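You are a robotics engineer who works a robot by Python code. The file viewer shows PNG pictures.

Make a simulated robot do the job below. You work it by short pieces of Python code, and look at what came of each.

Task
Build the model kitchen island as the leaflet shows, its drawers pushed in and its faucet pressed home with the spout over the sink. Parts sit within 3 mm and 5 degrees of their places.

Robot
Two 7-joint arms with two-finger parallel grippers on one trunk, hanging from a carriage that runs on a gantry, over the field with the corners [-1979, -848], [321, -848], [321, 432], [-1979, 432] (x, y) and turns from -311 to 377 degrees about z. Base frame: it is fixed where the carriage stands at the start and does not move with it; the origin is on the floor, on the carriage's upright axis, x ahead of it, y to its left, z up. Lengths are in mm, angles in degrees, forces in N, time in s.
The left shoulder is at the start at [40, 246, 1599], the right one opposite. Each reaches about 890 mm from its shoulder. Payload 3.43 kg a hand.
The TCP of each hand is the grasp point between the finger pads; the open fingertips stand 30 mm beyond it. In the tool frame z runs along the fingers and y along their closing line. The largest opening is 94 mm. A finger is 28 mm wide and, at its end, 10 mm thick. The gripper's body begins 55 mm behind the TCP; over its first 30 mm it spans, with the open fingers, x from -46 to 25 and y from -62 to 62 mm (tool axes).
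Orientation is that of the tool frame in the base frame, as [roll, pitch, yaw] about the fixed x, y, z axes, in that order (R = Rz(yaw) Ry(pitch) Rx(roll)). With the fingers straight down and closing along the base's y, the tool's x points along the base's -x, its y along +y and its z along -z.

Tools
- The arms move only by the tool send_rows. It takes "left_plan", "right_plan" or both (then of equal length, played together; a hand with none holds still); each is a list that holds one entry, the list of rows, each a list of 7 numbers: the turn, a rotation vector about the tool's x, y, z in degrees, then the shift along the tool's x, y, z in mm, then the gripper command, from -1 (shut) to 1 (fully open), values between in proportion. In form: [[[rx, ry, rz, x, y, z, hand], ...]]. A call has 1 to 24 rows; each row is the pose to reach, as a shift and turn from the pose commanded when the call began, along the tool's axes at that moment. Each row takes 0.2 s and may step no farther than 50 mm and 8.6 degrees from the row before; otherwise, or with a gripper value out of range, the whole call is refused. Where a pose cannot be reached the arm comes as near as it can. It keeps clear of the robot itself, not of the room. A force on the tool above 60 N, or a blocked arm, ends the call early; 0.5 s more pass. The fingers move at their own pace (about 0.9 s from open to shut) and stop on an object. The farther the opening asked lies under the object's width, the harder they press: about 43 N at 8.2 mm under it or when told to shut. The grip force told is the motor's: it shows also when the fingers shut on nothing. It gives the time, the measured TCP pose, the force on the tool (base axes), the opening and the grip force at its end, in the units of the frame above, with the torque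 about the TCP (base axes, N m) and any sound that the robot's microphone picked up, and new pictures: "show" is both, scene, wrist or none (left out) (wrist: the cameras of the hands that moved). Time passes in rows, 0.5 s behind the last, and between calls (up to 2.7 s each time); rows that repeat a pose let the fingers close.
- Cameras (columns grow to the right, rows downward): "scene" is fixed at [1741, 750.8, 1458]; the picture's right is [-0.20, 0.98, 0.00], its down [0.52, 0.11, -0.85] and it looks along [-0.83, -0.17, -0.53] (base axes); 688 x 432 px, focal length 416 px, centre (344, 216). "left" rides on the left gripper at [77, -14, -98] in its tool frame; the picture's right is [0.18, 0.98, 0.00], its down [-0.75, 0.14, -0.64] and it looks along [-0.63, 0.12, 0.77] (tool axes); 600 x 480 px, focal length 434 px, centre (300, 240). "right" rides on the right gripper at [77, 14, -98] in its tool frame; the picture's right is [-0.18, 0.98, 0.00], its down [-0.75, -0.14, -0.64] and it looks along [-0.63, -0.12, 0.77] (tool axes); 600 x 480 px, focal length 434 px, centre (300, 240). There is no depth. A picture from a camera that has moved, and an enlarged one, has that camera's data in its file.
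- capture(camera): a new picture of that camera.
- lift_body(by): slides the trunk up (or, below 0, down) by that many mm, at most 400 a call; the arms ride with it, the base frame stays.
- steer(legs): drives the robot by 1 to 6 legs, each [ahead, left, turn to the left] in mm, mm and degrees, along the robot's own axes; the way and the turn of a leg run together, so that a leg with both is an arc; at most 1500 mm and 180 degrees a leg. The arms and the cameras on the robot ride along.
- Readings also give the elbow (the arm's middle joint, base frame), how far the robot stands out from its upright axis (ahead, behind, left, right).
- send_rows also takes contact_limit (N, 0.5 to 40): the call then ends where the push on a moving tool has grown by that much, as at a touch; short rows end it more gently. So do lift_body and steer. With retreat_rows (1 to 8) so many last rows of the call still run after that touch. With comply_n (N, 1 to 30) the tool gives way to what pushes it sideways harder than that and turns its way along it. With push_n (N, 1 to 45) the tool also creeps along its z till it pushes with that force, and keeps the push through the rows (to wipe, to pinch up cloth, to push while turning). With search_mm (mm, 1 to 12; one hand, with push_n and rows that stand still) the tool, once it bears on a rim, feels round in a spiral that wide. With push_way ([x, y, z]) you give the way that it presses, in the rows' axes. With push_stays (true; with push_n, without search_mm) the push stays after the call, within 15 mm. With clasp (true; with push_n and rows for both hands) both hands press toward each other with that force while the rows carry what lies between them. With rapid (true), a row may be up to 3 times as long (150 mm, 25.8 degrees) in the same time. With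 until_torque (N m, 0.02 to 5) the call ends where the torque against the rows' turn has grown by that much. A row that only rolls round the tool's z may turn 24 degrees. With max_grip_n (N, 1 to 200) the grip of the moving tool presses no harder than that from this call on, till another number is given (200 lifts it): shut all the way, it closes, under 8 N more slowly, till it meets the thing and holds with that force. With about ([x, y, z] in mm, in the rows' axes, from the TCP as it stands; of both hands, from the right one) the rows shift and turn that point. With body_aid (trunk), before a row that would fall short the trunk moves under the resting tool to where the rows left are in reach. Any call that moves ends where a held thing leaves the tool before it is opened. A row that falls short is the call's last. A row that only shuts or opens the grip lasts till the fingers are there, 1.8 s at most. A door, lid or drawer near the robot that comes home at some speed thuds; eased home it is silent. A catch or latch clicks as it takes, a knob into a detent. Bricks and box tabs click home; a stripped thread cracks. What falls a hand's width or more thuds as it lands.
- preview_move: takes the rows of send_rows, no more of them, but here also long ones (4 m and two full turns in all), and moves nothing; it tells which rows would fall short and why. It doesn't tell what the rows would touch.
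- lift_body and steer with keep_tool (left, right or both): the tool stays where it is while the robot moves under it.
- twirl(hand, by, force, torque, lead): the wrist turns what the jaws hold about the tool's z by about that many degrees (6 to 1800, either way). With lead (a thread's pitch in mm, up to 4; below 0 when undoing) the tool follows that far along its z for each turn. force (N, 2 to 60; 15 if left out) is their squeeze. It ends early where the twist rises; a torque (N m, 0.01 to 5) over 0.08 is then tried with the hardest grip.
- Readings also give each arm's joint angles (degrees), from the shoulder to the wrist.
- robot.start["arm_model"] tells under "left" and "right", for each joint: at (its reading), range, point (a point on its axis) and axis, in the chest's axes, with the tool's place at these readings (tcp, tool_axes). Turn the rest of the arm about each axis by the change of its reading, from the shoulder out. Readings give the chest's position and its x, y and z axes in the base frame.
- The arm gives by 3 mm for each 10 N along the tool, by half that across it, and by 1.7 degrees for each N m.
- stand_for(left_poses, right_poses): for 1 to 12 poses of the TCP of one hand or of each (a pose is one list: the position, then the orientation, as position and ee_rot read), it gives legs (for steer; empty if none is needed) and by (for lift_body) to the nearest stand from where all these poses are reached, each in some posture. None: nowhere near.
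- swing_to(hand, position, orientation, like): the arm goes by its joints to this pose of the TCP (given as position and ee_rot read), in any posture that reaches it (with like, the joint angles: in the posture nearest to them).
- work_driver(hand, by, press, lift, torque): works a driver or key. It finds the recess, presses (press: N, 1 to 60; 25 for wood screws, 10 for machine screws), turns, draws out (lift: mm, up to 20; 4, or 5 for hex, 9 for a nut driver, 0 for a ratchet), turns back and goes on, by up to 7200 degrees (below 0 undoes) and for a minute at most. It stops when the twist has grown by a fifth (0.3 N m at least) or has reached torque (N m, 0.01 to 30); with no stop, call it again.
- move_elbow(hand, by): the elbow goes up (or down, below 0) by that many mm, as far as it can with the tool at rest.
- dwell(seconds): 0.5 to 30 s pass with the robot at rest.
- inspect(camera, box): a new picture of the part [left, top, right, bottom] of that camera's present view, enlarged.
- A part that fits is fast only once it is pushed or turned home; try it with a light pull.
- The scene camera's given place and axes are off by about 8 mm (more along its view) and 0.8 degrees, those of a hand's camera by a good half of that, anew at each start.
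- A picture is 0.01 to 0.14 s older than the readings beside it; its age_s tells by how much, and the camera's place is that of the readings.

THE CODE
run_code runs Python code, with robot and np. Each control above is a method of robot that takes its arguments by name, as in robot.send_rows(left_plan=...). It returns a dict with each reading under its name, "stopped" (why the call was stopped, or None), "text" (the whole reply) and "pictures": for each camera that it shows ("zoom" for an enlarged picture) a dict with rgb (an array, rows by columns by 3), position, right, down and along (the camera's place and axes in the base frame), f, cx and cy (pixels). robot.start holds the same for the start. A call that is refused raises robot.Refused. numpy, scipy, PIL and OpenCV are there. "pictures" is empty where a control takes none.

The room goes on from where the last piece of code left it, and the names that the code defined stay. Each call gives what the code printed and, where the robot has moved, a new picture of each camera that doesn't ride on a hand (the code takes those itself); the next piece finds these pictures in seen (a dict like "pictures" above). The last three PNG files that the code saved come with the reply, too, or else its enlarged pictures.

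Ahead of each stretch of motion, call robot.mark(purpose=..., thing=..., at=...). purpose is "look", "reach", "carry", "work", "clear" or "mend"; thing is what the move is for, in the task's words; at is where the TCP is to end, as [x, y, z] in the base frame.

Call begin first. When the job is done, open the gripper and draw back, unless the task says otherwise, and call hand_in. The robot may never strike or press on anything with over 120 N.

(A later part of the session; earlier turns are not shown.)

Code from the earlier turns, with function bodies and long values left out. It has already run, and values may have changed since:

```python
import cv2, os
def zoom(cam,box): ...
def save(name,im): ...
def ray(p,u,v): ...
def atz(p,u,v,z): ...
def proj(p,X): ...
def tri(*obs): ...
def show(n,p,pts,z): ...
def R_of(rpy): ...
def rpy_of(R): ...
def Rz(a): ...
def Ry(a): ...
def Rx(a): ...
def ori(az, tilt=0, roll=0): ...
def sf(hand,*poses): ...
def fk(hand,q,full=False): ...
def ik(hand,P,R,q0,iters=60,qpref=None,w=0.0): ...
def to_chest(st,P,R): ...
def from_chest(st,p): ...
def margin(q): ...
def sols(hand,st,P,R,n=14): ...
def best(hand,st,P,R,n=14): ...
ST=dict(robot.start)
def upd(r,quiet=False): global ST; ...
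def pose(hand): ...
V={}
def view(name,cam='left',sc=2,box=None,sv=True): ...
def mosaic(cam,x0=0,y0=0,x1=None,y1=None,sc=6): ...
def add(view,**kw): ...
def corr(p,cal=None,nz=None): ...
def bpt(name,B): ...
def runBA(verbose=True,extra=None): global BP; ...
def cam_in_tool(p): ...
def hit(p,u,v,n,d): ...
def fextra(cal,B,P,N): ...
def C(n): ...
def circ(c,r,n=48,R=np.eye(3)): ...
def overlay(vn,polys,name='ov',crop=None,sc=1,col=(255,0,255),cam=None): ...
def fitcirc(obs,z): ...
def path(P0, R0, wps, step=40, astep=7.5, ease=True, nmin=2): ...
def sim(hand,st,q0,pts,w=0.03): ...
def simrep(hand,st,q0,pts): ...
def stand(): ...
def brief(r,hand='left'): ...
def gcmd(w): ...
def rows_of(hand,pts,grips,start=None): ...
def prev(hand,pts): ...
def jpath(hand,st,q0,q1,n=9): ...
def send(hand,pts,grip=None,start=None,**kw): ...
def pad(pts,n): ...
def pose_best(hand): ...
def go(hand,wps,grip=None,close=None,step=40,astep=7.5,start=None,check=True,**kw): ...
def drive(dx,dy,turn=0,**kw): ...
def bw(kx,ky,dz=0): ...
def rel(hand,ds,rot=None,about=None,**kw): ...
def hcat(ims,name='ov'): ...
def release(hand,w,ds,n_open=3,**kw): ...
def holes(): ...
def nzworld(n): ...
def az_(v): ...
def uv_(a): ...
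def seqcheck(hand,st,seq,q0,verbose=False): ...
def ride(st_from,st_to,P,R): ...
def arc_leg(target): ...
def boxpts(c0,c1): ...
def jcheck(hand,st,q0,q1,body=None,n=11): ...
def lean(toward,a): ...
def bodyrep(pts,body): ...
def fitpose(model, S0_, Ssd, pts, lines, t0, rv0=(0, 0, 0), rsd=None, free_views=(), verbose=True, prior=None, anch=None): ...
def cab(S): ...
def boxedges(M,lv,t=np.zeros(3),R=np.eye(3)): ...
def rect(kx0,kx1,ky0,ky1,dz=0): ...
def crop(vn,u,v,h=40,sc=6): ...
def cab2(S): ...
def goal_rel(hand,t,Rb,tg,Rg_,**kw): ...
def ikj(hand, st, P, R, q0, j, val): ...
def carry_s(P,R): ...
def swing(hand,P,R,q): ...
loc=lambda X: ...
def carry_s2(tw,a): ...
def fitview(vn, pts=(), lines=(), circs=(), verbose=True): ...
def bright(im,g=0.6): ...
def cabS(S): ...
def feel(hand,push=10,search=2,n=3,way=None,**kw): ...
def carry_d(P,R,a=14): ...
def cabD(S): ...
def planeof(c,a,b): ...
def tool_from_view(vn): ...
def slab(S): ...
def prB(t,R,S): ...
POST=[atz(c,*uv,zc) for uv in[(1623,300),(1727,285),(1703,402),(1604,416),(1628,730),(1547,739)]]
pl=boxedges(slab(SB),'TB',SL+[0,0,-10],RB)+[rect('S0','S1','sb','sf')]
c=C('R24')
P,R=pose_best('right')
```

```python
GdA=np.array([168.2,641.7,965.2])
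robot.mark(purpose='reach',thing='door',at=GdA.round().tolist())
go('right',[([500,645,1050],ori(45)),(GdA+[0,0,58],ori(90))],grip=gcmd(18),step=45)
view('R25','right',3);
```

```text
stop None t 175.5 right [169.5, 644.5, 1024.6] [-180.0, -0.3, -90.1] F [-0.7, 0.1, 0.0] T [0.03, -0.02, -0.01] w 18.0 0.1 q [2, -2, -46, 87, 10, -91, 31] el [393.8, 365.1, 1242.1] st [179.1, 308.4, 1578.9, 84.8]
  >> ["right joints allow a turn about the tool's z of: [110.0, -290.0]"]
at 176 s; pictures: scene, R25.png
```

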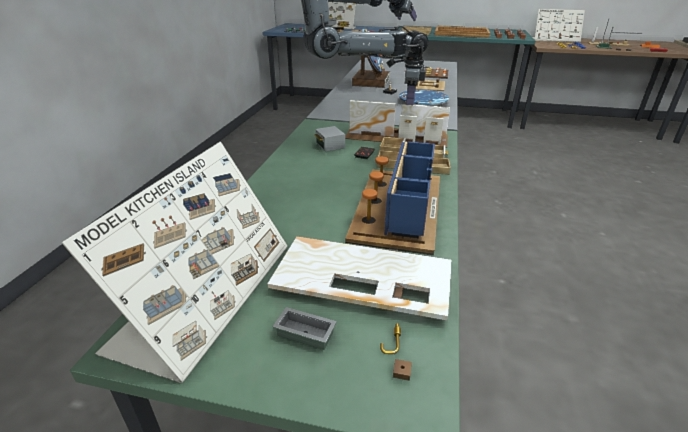

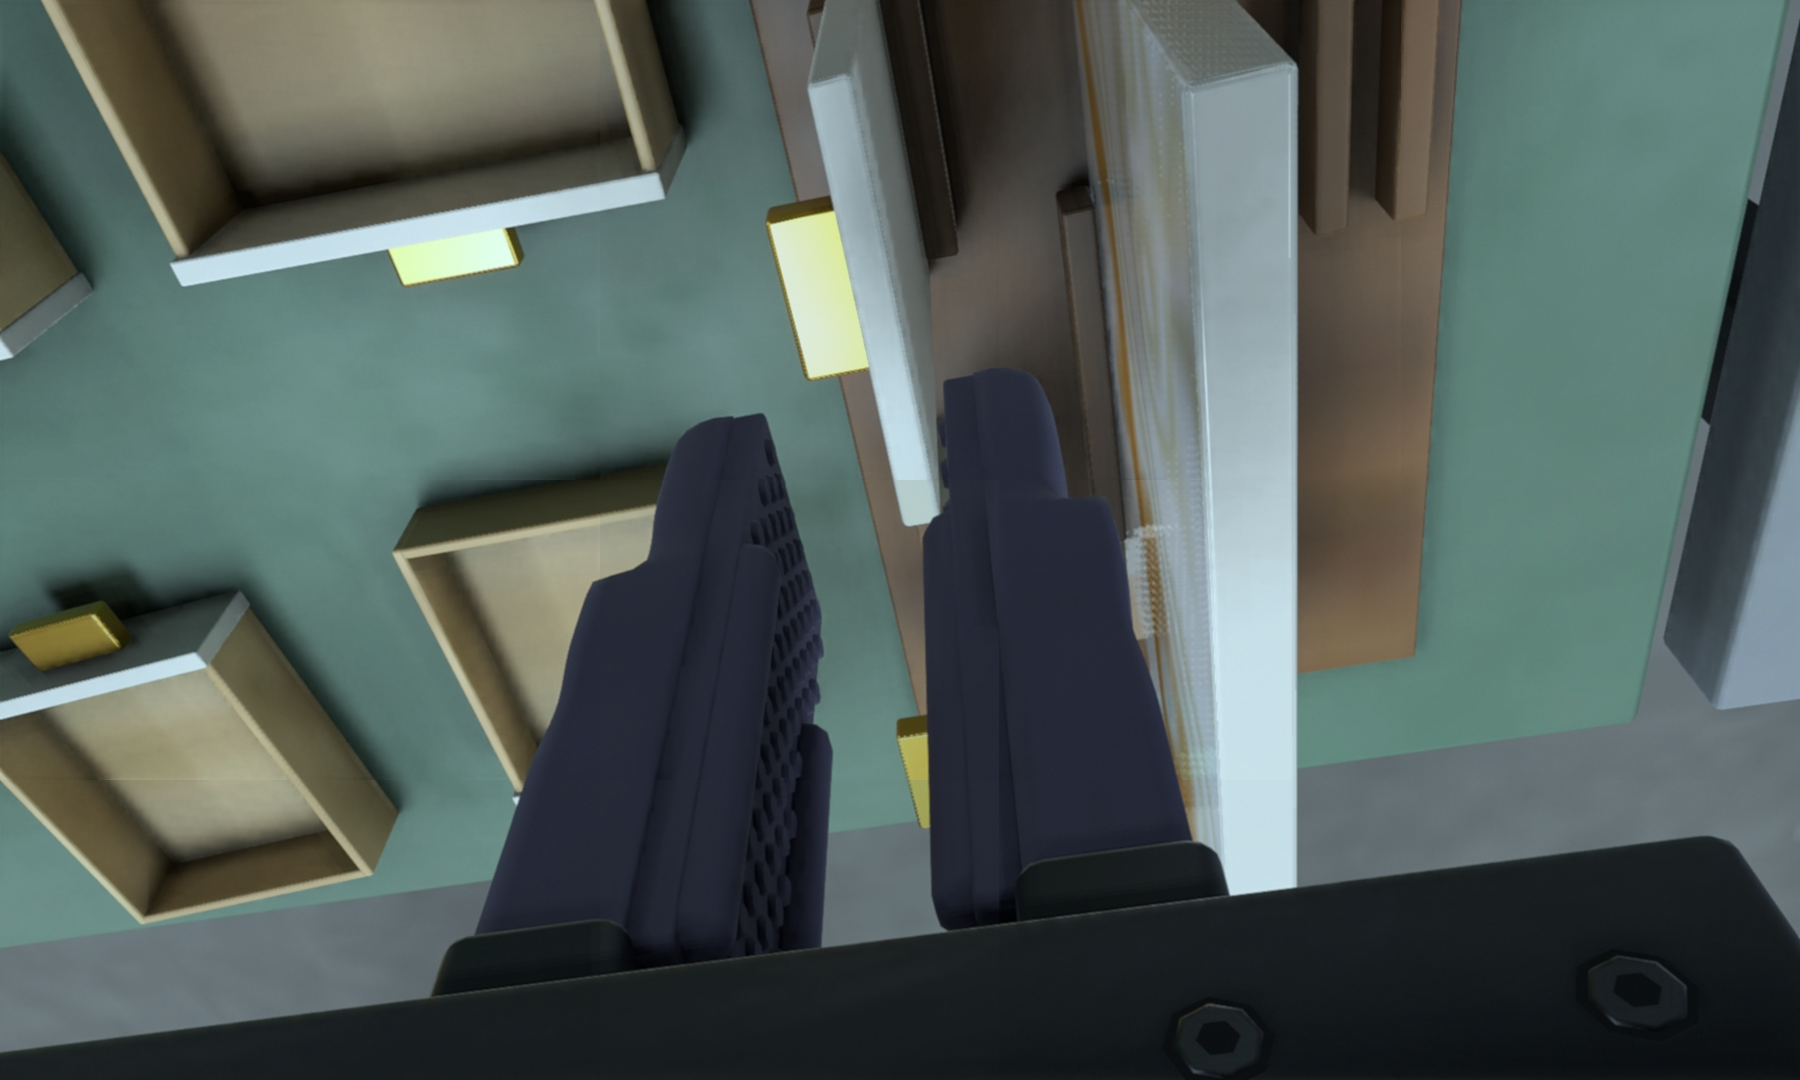

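```python
import inspect as _i
save('a.png',V['R25']['rgb'])
view('S_now','scene',3)
print(V['R25']['rgb'].shape, list(V.keys()))
print({k:v for k,v in ST.items() if 'right' in k})
```

```text
(1080, 1800, 3) ['LA', 'PM', 'PN', 'R0', 'L1', 'R1', 'tmp', 'S1', 'LM', 'L2', 'L3', 'L4', 'L5', 'S2', 'L6', 'S3', 'L7', 'S4', 'L8', 'L9', 'L10', 'L11', 'R2', 'R3', 'R4', 'S5', 'R5', 'R6', 'S6', 'R7', 'R8', 'R9', 'S7', 'R10', 'S8', 'R11', 'S9', 'R12', 'R13', 'R14', 'R15', 'S10', 'R16', 'R17', 'S11', 'R18', 'R19', 'S12', 'R20', 'S13', 'S14', 'R21', 'R22', 'R23', 'R24', 'R25', 'S_now']
{'right_position': [169.5, 644.5, 1024.6], 'right_ee_rot': [-180.0, -0.3, -90.1], 'right_contact_force': [-0.7, 0.1, 0.0], 'right_ft_torque': [0.03, -0.02, -0.01], 'right_gripper_width': 18.0, 'right_grip_force': 0.1, 'right_joint angles': [2.1, -2.3, -46.2, 87.4, 10.3, -90.7, 30.8], 'right_elbow': [393.8, 365.1, 1242.1], "right joints allow a turn about the tool's z of": [110.0, -290.0], 'right_mean force': [-0.5, -0.49, 1.97], 'right hand out of reach, approached as far as the arm can': 'row 1', 'stopped in row 4 (right hand)': "the force on the tool changed by as much as was asked; the commanded pose now lies on the row's line, as far along as the tool got", 'the right tool went since the first touch': [0.4, -0.1, 0.4], 'stopped in row 5 (right hand)': "the force on the tool changed by as much as was asked; the commanded pose now lies on the row's line, as far along as the tool got"}
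at 176 s; pictures: a.png
```

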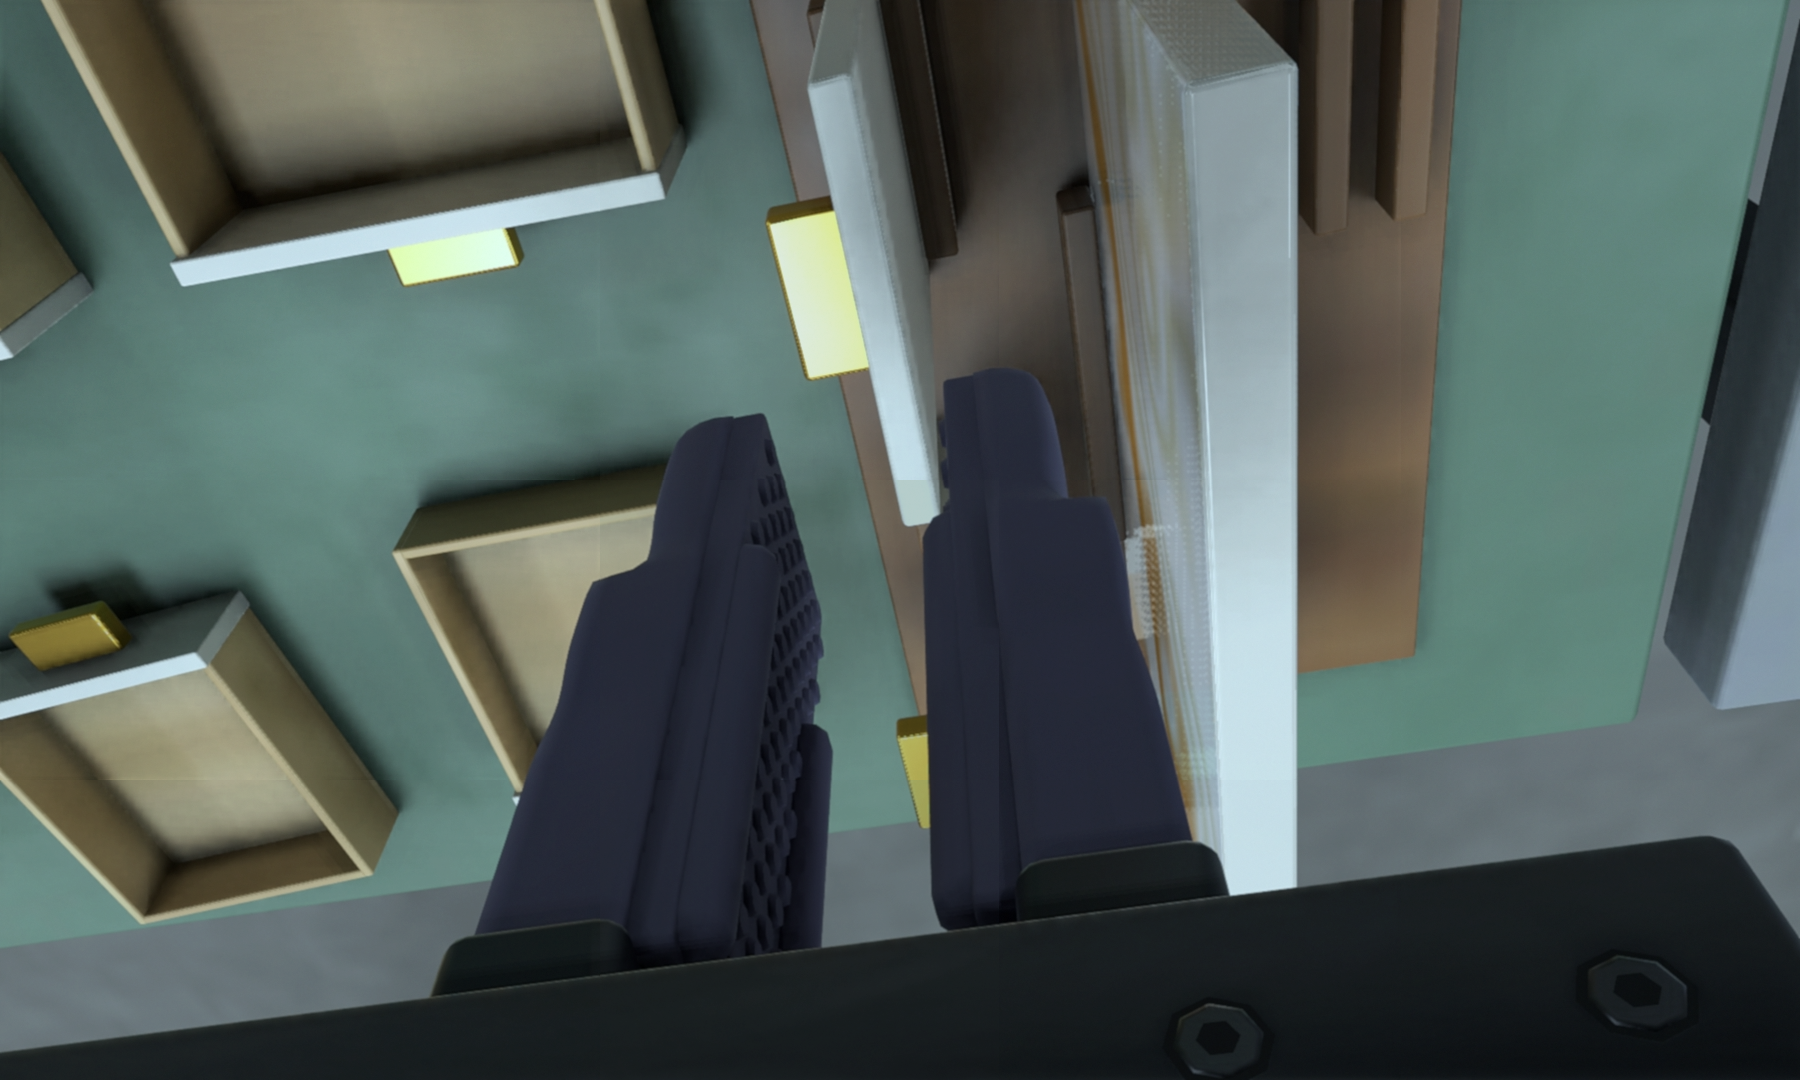

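View /workdir/runs/start0/leaf_m.png

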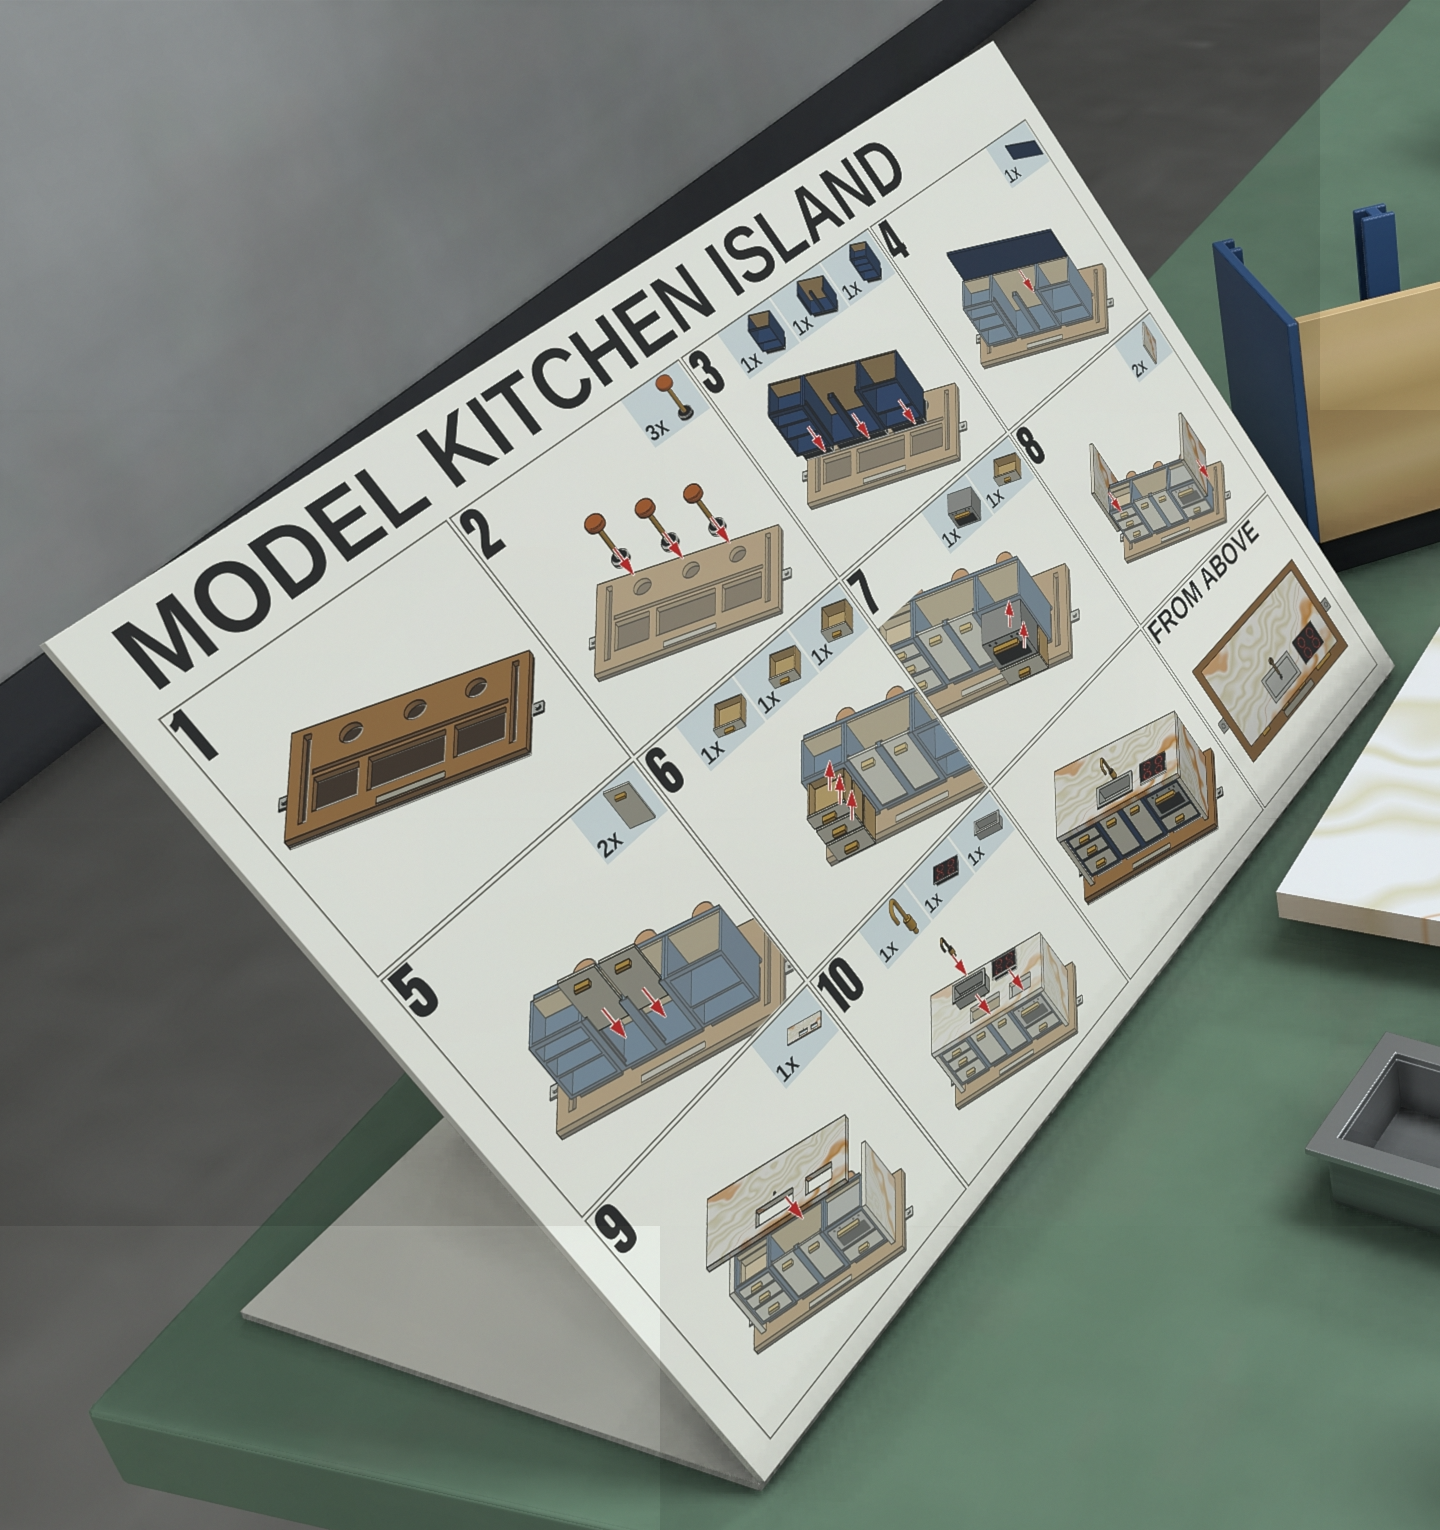

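View /workdir/runs/start0/S_now.png

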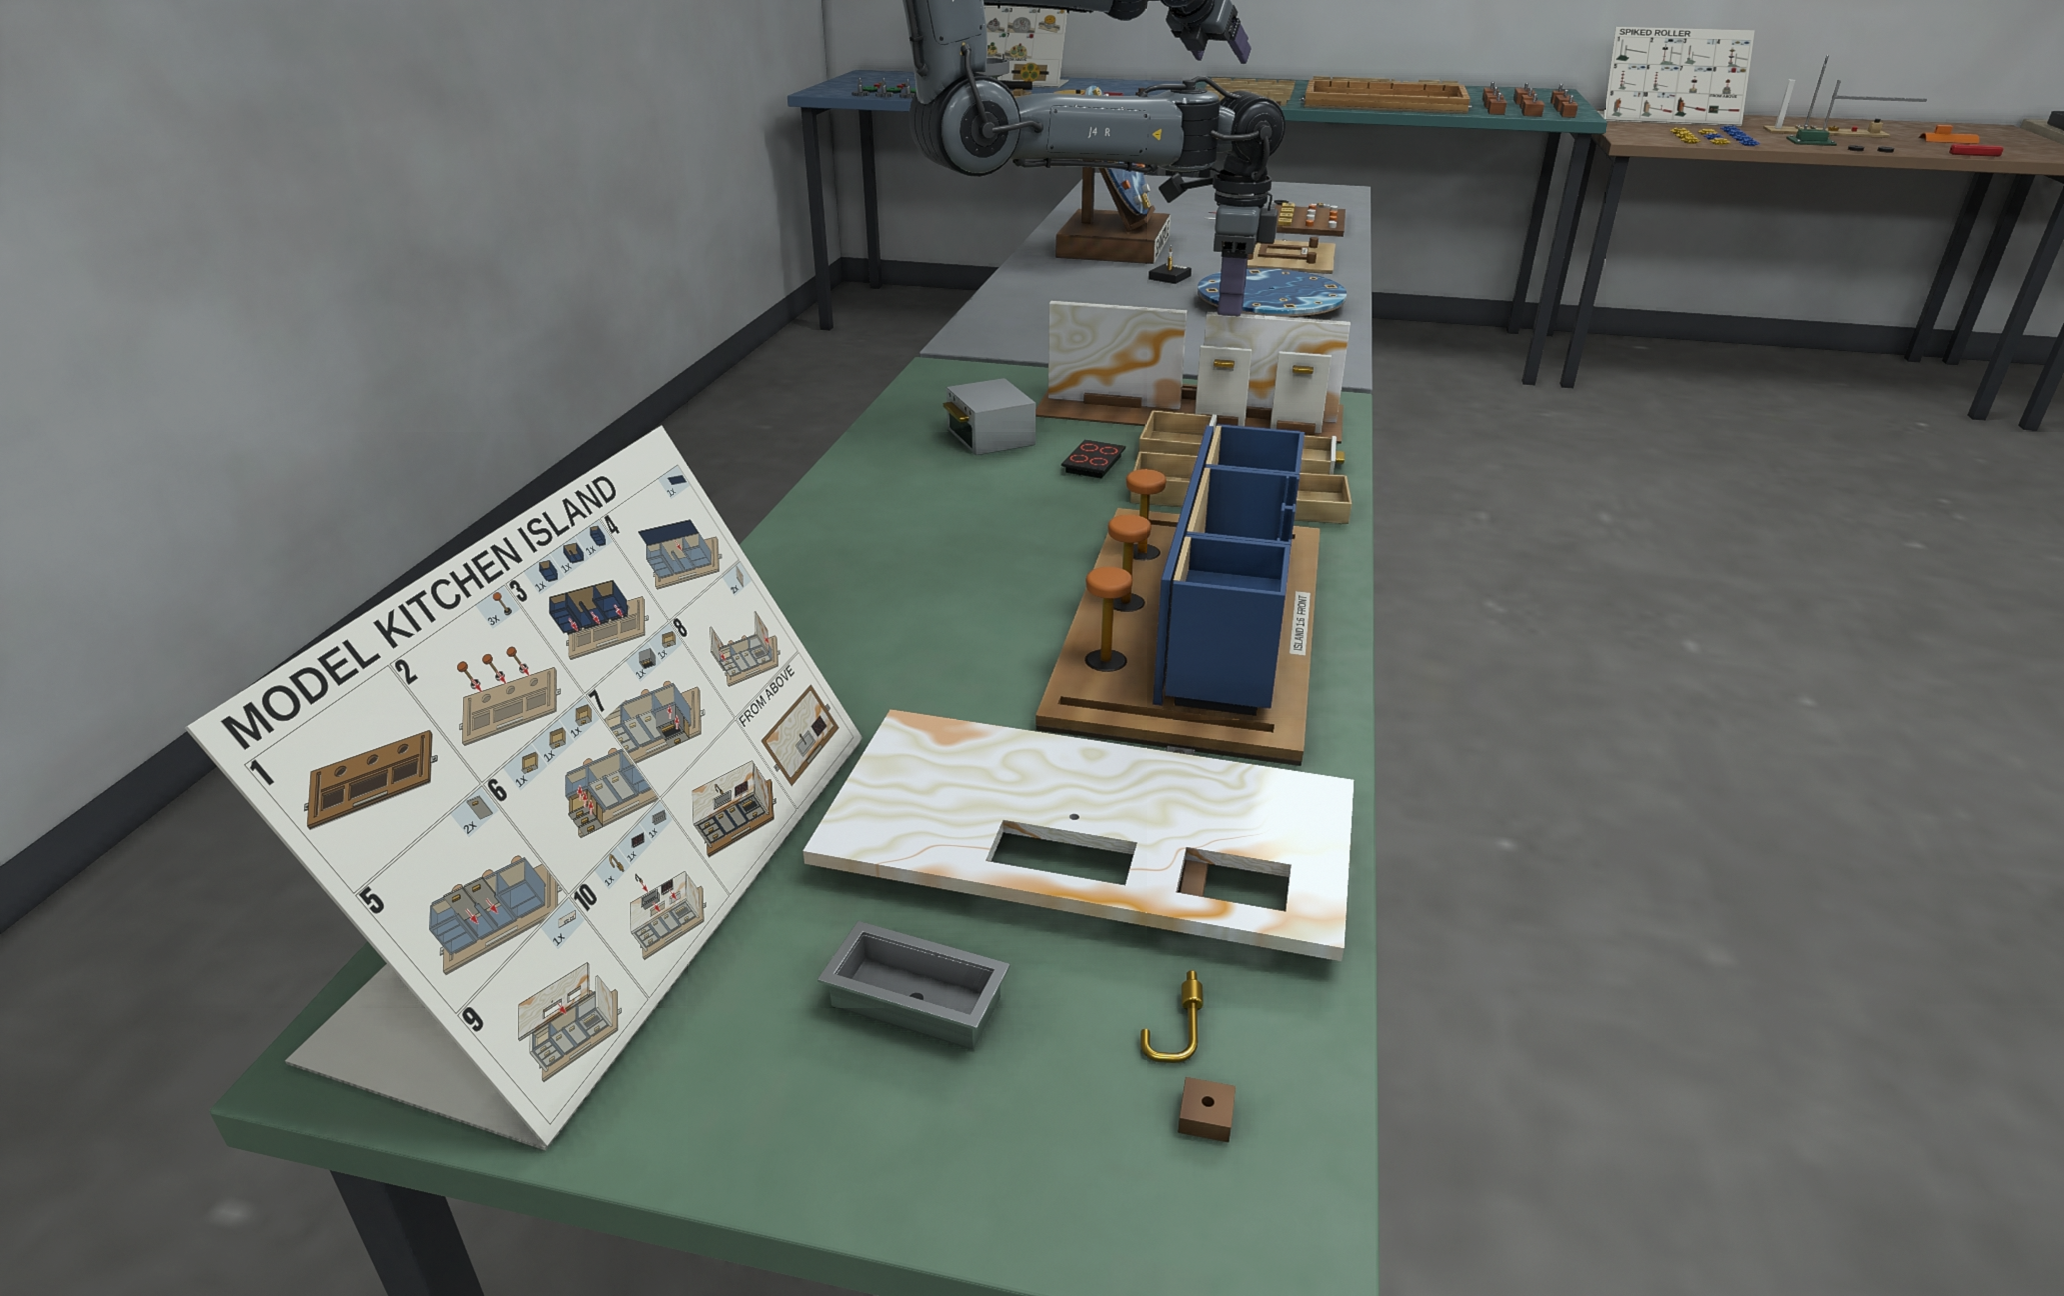

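```python
c=C('R25')
for n,uv in dict(dA_p=(809,83),dA_m=(849,74),dA_e=(903,527)).items(): print(n,atz(c,*uv,947.2).round(1))
print(tool_from_view('R25')[0],pose_best('right')[0],pose('right')[0])
print(stand(), ST['right_joint angles'])
GdA=np.array([168.2,641.7,965.2])
q0=np.array(ST['right_joint angles'])
for xs in (665.0,737.75):
    print(seqcheck('right',stand(),[(GdA,ori(90)),(GdA+[0,0,60],ori(90)),(np.array([400,720,1110.]),ori(135)),(np.array([xs,745.3,1112]),ori(180)),(np.array([xs,745.3,998]),ori(180))],q0,True))
print(POST)
```

```text
dA_p [172.2 610.  947.2]
dA_m [167.1 609.9 947.2]
dA_e [172.9 675.5 947.2]
[ 169.72697707  644.94296311 1024.46871785] [ 169.61348854  644.72148155 1024.53435893] [ 169.5  644.5 1024.6]
[179.1, 308.4, 1578.9, np.float64(84.80764601139852)] [2.1, -2.3, -46.2, 87.4, 10.3, -90.7, 30.8]
    [ 168.  642. 1025.] [  2  -2 -47  88  11 -91  31] 20 0.0 [ 396.  363. 1242.]
    [ 400.  720. 1110.] [   1   -4   -3  103  -17 -105  -31] 10 0.1 [ 404.  365. 1242.]
    [ 665.  745. 1112.] [  18    3   35   83  -38 -103  -92] 10 0.1 [ 478.  452. 1267.]
    [665. 745. 998.] [ 15  13  23  63 -33 -81 -87] 23 0.1 [ 523.  433. 1270.]
(np.float64(0.1), 10, 1239, [2, -4, -45, 76, 10, -81, 30])
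    [ 168.  642. 1025.] [  2  -2 -47  88  11 -91  31] 20 0.0 [ 396.  363. 1242.]
    [ 400.  720. 1110.] [   1   -4   -3  103  -17 -105  -31] 10 0.1 [ 404.  365. 1242.]
    [ 738.  745. 1112.] [ 23  11  39  72 -39 -99 -96] 10 0.2 [ 528.  467. 1286.]
    [738. 745. 998.] [ 22  19  25  50 -32 -76 -95] 27 0.2 [ 565.  456. 1296.]
(np.float64(0.2), 10, 1239, [2, -4, -45, 76, 10, -81, 30])
[array([693.03744548, 739.04701295, 980.08052254]), array([693.49085401, 751.22384321, 980.08052254]), array([709.30303827, 751.48134942, 980.08052254]), array([708.91741464, 739.1549904 , 980.08052254]), array([766.28180617, 751.21669904, 980.08052254]), array([765.76363148, 738.90447001, 980.08052254])]
at 176 s; pictures: none, as the robot has not moved
```

```python
GdA=np.array([168.6,642.0,965.2])
robot.mark(purpose='reach',thing='door',at=GdA.tolist())
r=go('right',[(GdA,ori(90))],step=30,close=-1)
view('R26','right',3)
P,R=pose_best('right');print(P,rpy_of(R))
```

```text
stop None t 178.0 right [167.6, 640.8, 964.4] [-179.8, -0.1, -90.2] F [1.4, -2.4, 0.7] T [-0.07, -0.15, 0.05] w 5.1 43.3 q [2, -4, -45, 76, 10, -81, 31] el [385.6, 365.9, 1244.3] st [179.3, 308.3, 1578.9, 84.8]
  >> ["right joints allow a turn about the tool's z of: [50.0, -350.0]"]
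[167.65683888 640.49116792 964.50199784] [-1.79794726e+02 -1.05170648e-01 -9.01573177e+01]
at 178 s; pictures: scene, R26.png
```

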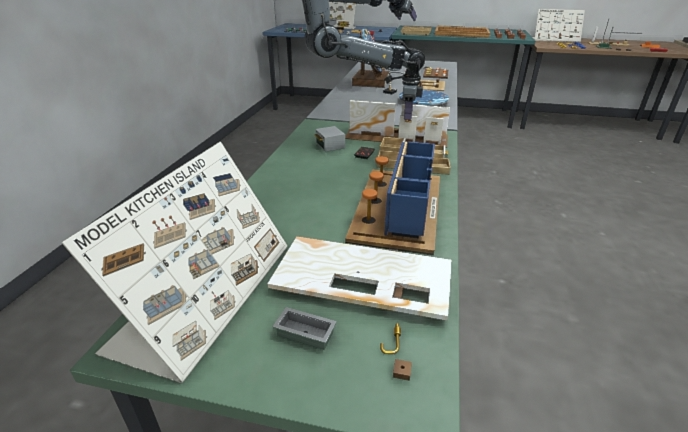

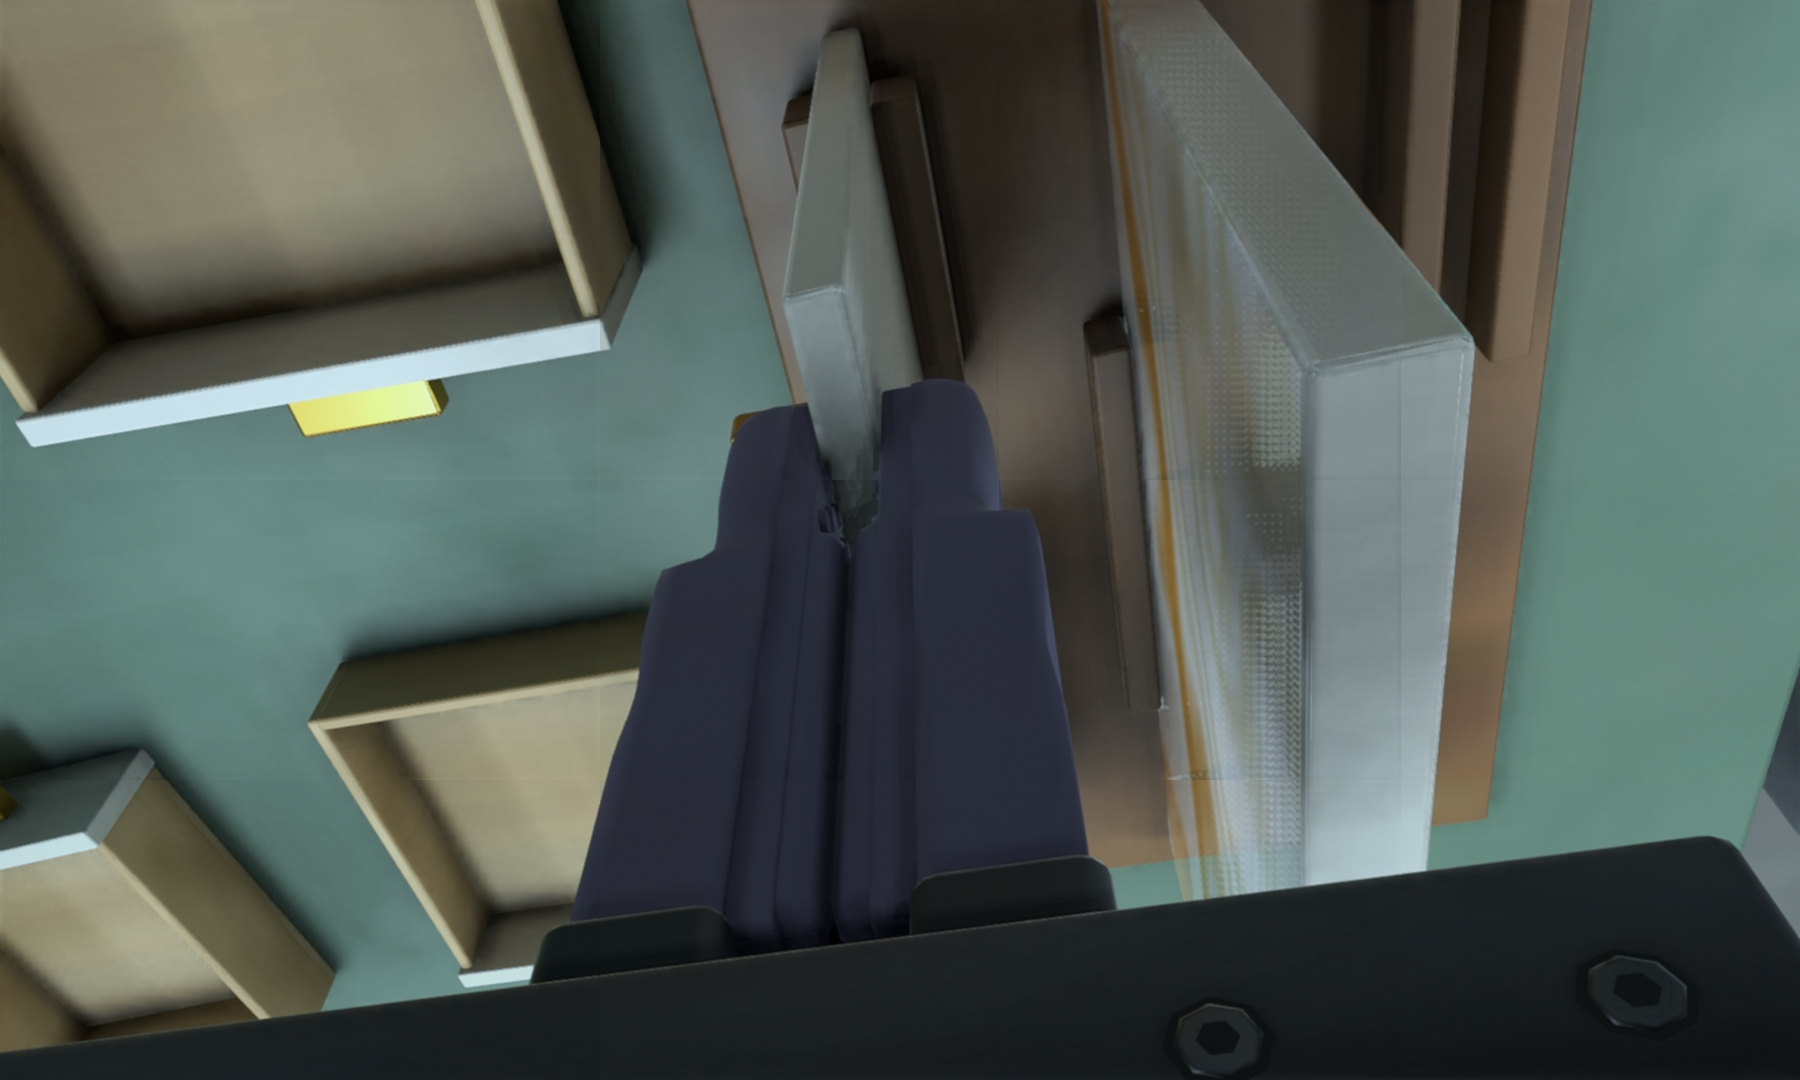

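```python
P,R=pose_best('right')
T1=np.array([666.2,745.3,1109.])
wps=[(P+[0,0,28],R),(P+[25,8,75],ori(97)),(np.array([400,715,1112.]),ori(138)),(np.array([600,743,1116.]),ori(175)),(T1,ori(180))]
pts=path(P,R,wps);simrep('right',stand(),ST['right_joint angles'],pts);prev('right',pts)
robot.mark(purpose='carry',thing='door',at=[666.2,745.3,998])
r=go('right',wps)
view('R27','right',3);view('S15','scene',6,[365,90,455,220]);
```

```text
n 16 maxerr 0.2 minmargin 9 minelbow 1240 [  18    4   35   83  -36 -102  -94] [ 480.  450. 1266.]
  preview: every row is in reach
stop None t 183.9 right [665.9, 746.3, 1108.9] [-179.7, 0.2, 0.2] F [-0.5, -0.7, -0.3] T [0.01, -0.02, 0.0] w 5.1 43.2 q [75, 57, -106, 78, -60, -2, 16] el [712.6, 502.9, 1519.3] st [178.5, 309.6, 1580.9, 84.8]
  >> ["right joints allow a turn about the tool's z of: [160.0, -200.0]"]
at 184 s; pictures: scene, R27.png, S15.png
```

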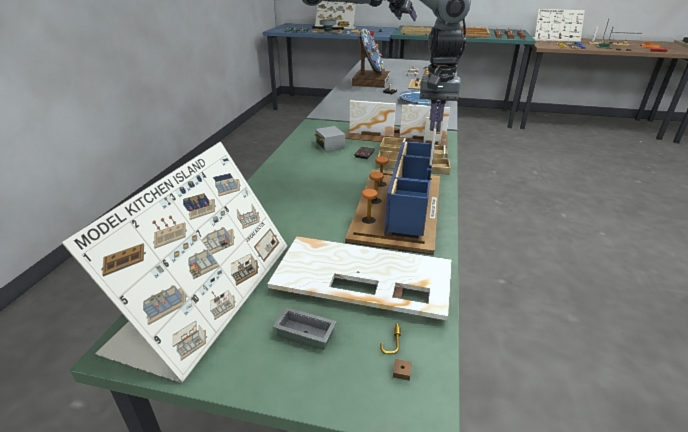

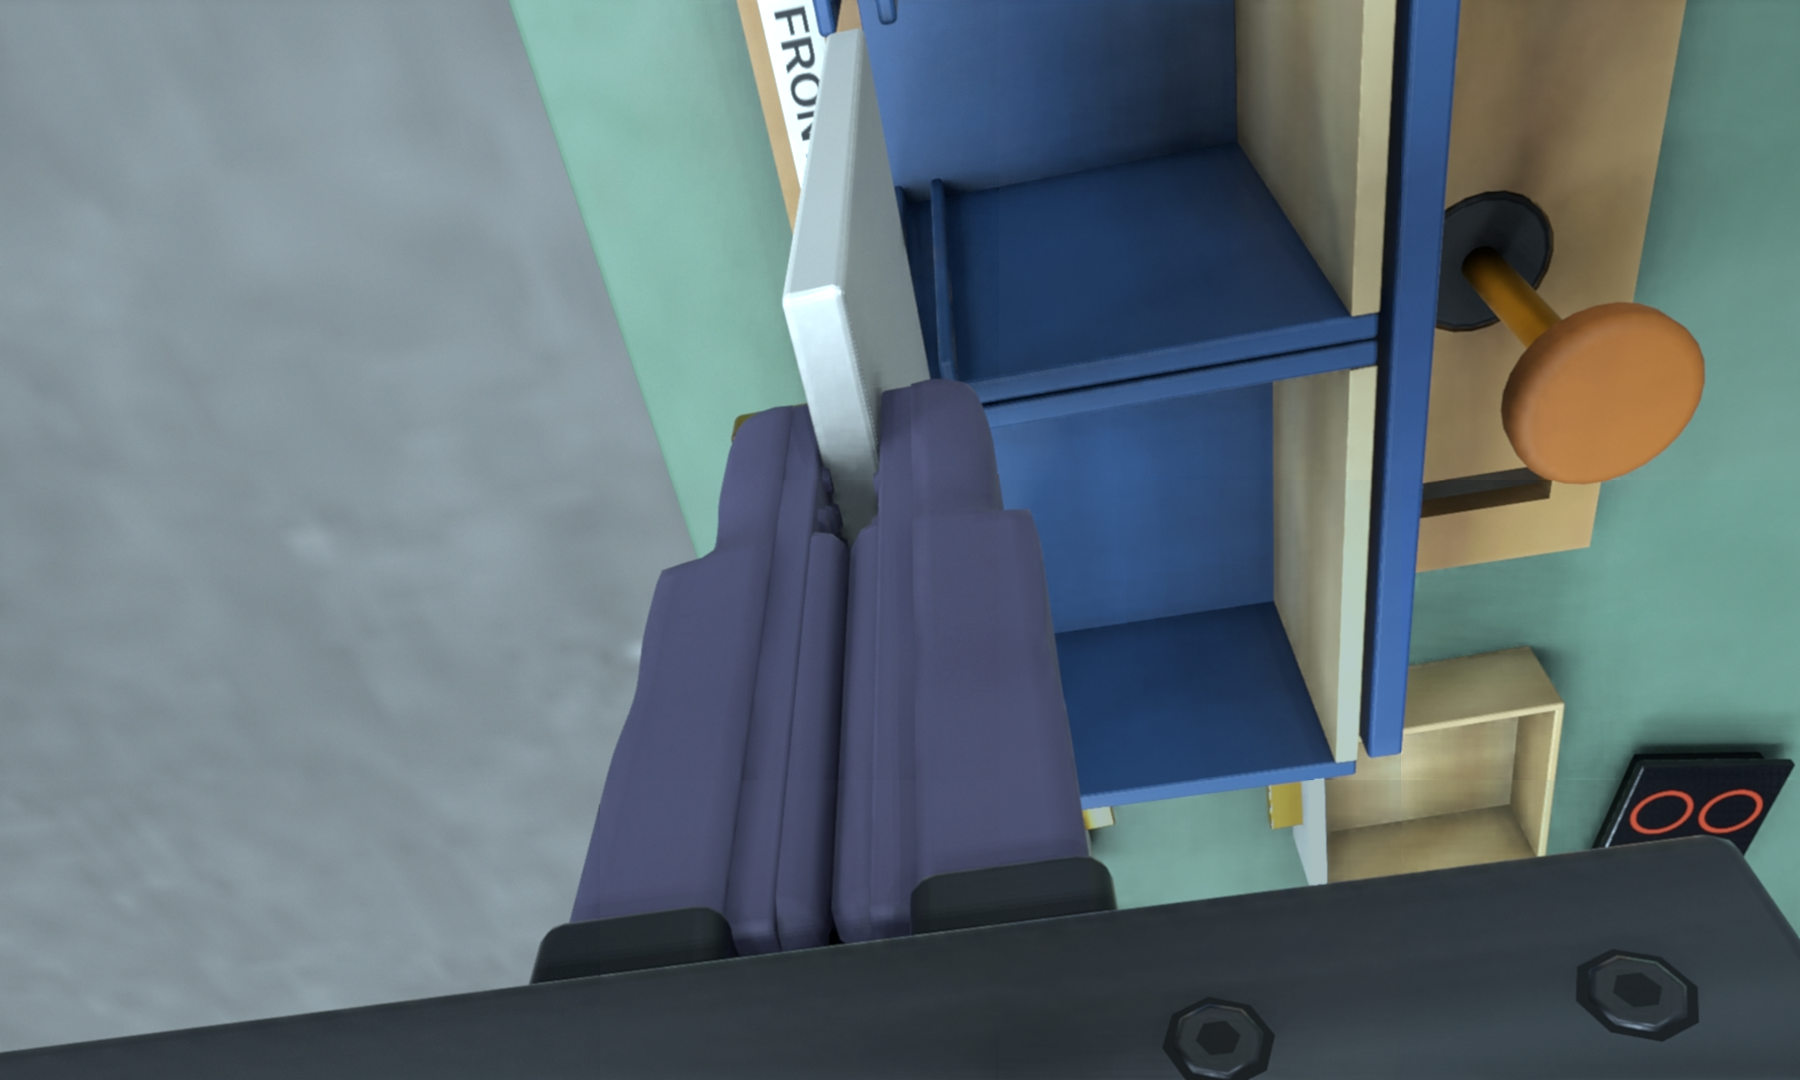

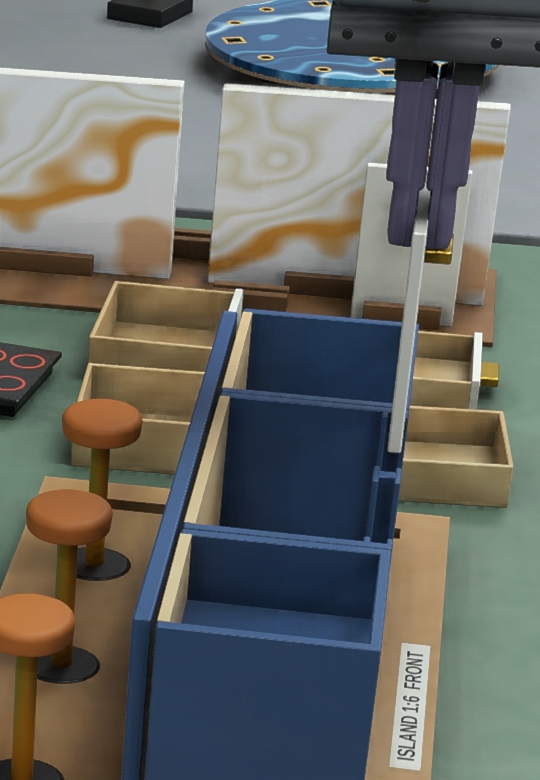

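```python
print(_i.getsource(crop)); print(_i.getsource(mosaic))
z=view('R27z','right',6,[255,0,330,140],sv=False)
s=view('S15z','scene',6,[415,120,445,185],sv=False)
save('a.png',hcat([cv2.resize(z['rgb'],None,fx=1.5,fy=1.5,interpolation=cv2.INTER_CUBIC),cv2.resize(s['rgb'],None,fx=3,fy=3,interpolation=cv2.INTER_CUBIC)]))
print(z['rgb'].shape,s['rgb'].shape)
```

```text
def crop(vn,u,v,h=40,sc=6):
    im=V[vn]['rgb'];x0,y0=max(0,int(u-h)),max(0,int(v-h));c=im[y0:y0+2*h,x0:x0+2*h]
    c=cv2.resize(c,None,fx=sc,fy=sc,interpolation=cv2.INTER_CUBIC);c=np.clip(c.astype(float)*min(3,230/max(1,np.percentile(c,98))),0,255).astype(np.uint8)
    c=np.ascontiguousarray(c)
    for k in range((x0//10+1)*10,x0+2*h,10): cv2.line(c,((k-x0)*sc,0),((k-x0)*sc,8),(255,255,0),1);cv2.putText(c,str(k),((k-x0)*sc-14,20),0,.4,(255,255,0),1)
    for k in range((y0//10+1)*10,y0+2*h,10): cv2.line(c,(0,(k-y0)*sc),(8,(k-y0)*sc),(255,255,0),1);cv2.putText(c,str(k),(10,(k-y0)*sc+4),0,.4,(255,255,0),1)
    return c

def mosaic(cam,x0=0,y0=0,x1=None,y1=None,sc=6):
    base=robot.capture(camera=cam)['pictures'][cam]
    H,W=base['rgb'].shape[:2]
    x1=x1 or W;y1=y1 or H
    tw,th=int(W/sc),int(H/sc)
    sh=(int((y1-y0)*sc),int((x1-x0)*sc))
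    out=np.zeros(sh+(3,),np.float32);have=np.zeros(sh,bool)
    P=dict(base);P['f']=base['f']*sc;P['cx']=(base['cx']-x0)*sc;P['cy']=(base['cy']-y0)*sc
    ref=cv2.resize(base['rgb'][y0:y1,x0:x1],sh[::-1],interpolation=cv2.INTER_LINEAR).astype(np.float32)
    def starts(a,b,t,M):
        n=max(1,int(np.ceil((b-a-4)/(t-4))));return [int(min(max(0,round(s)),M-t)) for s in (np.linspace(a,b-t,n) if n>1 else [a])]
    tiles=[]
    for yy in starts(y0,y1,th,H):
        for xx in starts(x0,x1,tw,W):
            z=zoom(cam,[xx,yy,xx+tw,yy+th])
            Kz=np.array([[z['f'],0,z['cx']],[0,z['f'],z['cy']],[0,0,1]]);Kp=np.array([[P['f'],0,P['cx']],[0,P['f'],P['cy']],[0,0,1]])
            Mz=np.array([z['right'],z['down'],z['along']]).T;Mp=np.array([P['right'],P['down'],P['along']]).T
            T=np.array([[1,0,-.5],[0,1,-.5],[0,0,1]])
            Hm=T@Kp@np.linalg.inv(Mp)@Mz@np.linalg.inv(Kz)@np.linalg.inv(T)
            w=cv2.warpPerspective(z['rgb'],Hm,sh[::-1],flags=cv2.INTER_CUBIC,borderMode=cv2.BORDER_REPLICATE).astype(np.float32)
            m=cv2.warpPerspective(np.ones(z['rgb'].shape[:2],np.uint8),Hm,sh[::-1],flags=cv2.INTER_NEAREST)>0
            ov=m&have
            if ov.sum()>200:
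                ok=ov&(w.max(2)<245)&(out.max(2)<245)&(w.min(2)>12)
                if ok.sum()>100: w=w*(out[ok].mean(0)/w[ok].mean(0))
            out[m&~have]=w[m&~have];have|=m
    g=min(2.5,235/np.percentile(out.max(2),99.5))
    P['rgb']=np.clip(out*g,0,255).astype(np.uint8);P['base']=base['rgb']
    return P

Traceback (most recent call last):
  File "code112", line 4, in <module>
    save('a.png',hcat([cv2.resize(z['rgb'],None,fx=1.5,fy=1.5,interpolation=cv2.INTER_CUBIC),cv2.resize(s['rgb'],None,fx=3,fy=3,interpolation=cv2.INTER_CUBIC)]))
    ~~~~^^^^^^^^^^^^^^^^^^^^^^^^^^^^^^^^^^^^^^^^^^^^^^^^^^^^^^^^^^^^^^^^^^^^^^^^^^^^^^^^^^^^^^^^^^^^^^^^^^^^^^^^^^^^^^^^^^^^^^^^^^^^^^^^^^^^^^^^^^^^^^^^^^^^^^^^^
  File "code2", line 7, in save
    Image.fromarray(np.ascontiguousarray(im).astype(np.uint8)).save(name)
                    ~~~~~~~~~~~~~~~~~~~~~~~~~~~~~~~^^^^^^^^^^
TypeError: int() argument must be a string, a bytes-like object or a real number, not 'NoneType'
at 184 s; pictures: ov.png
```

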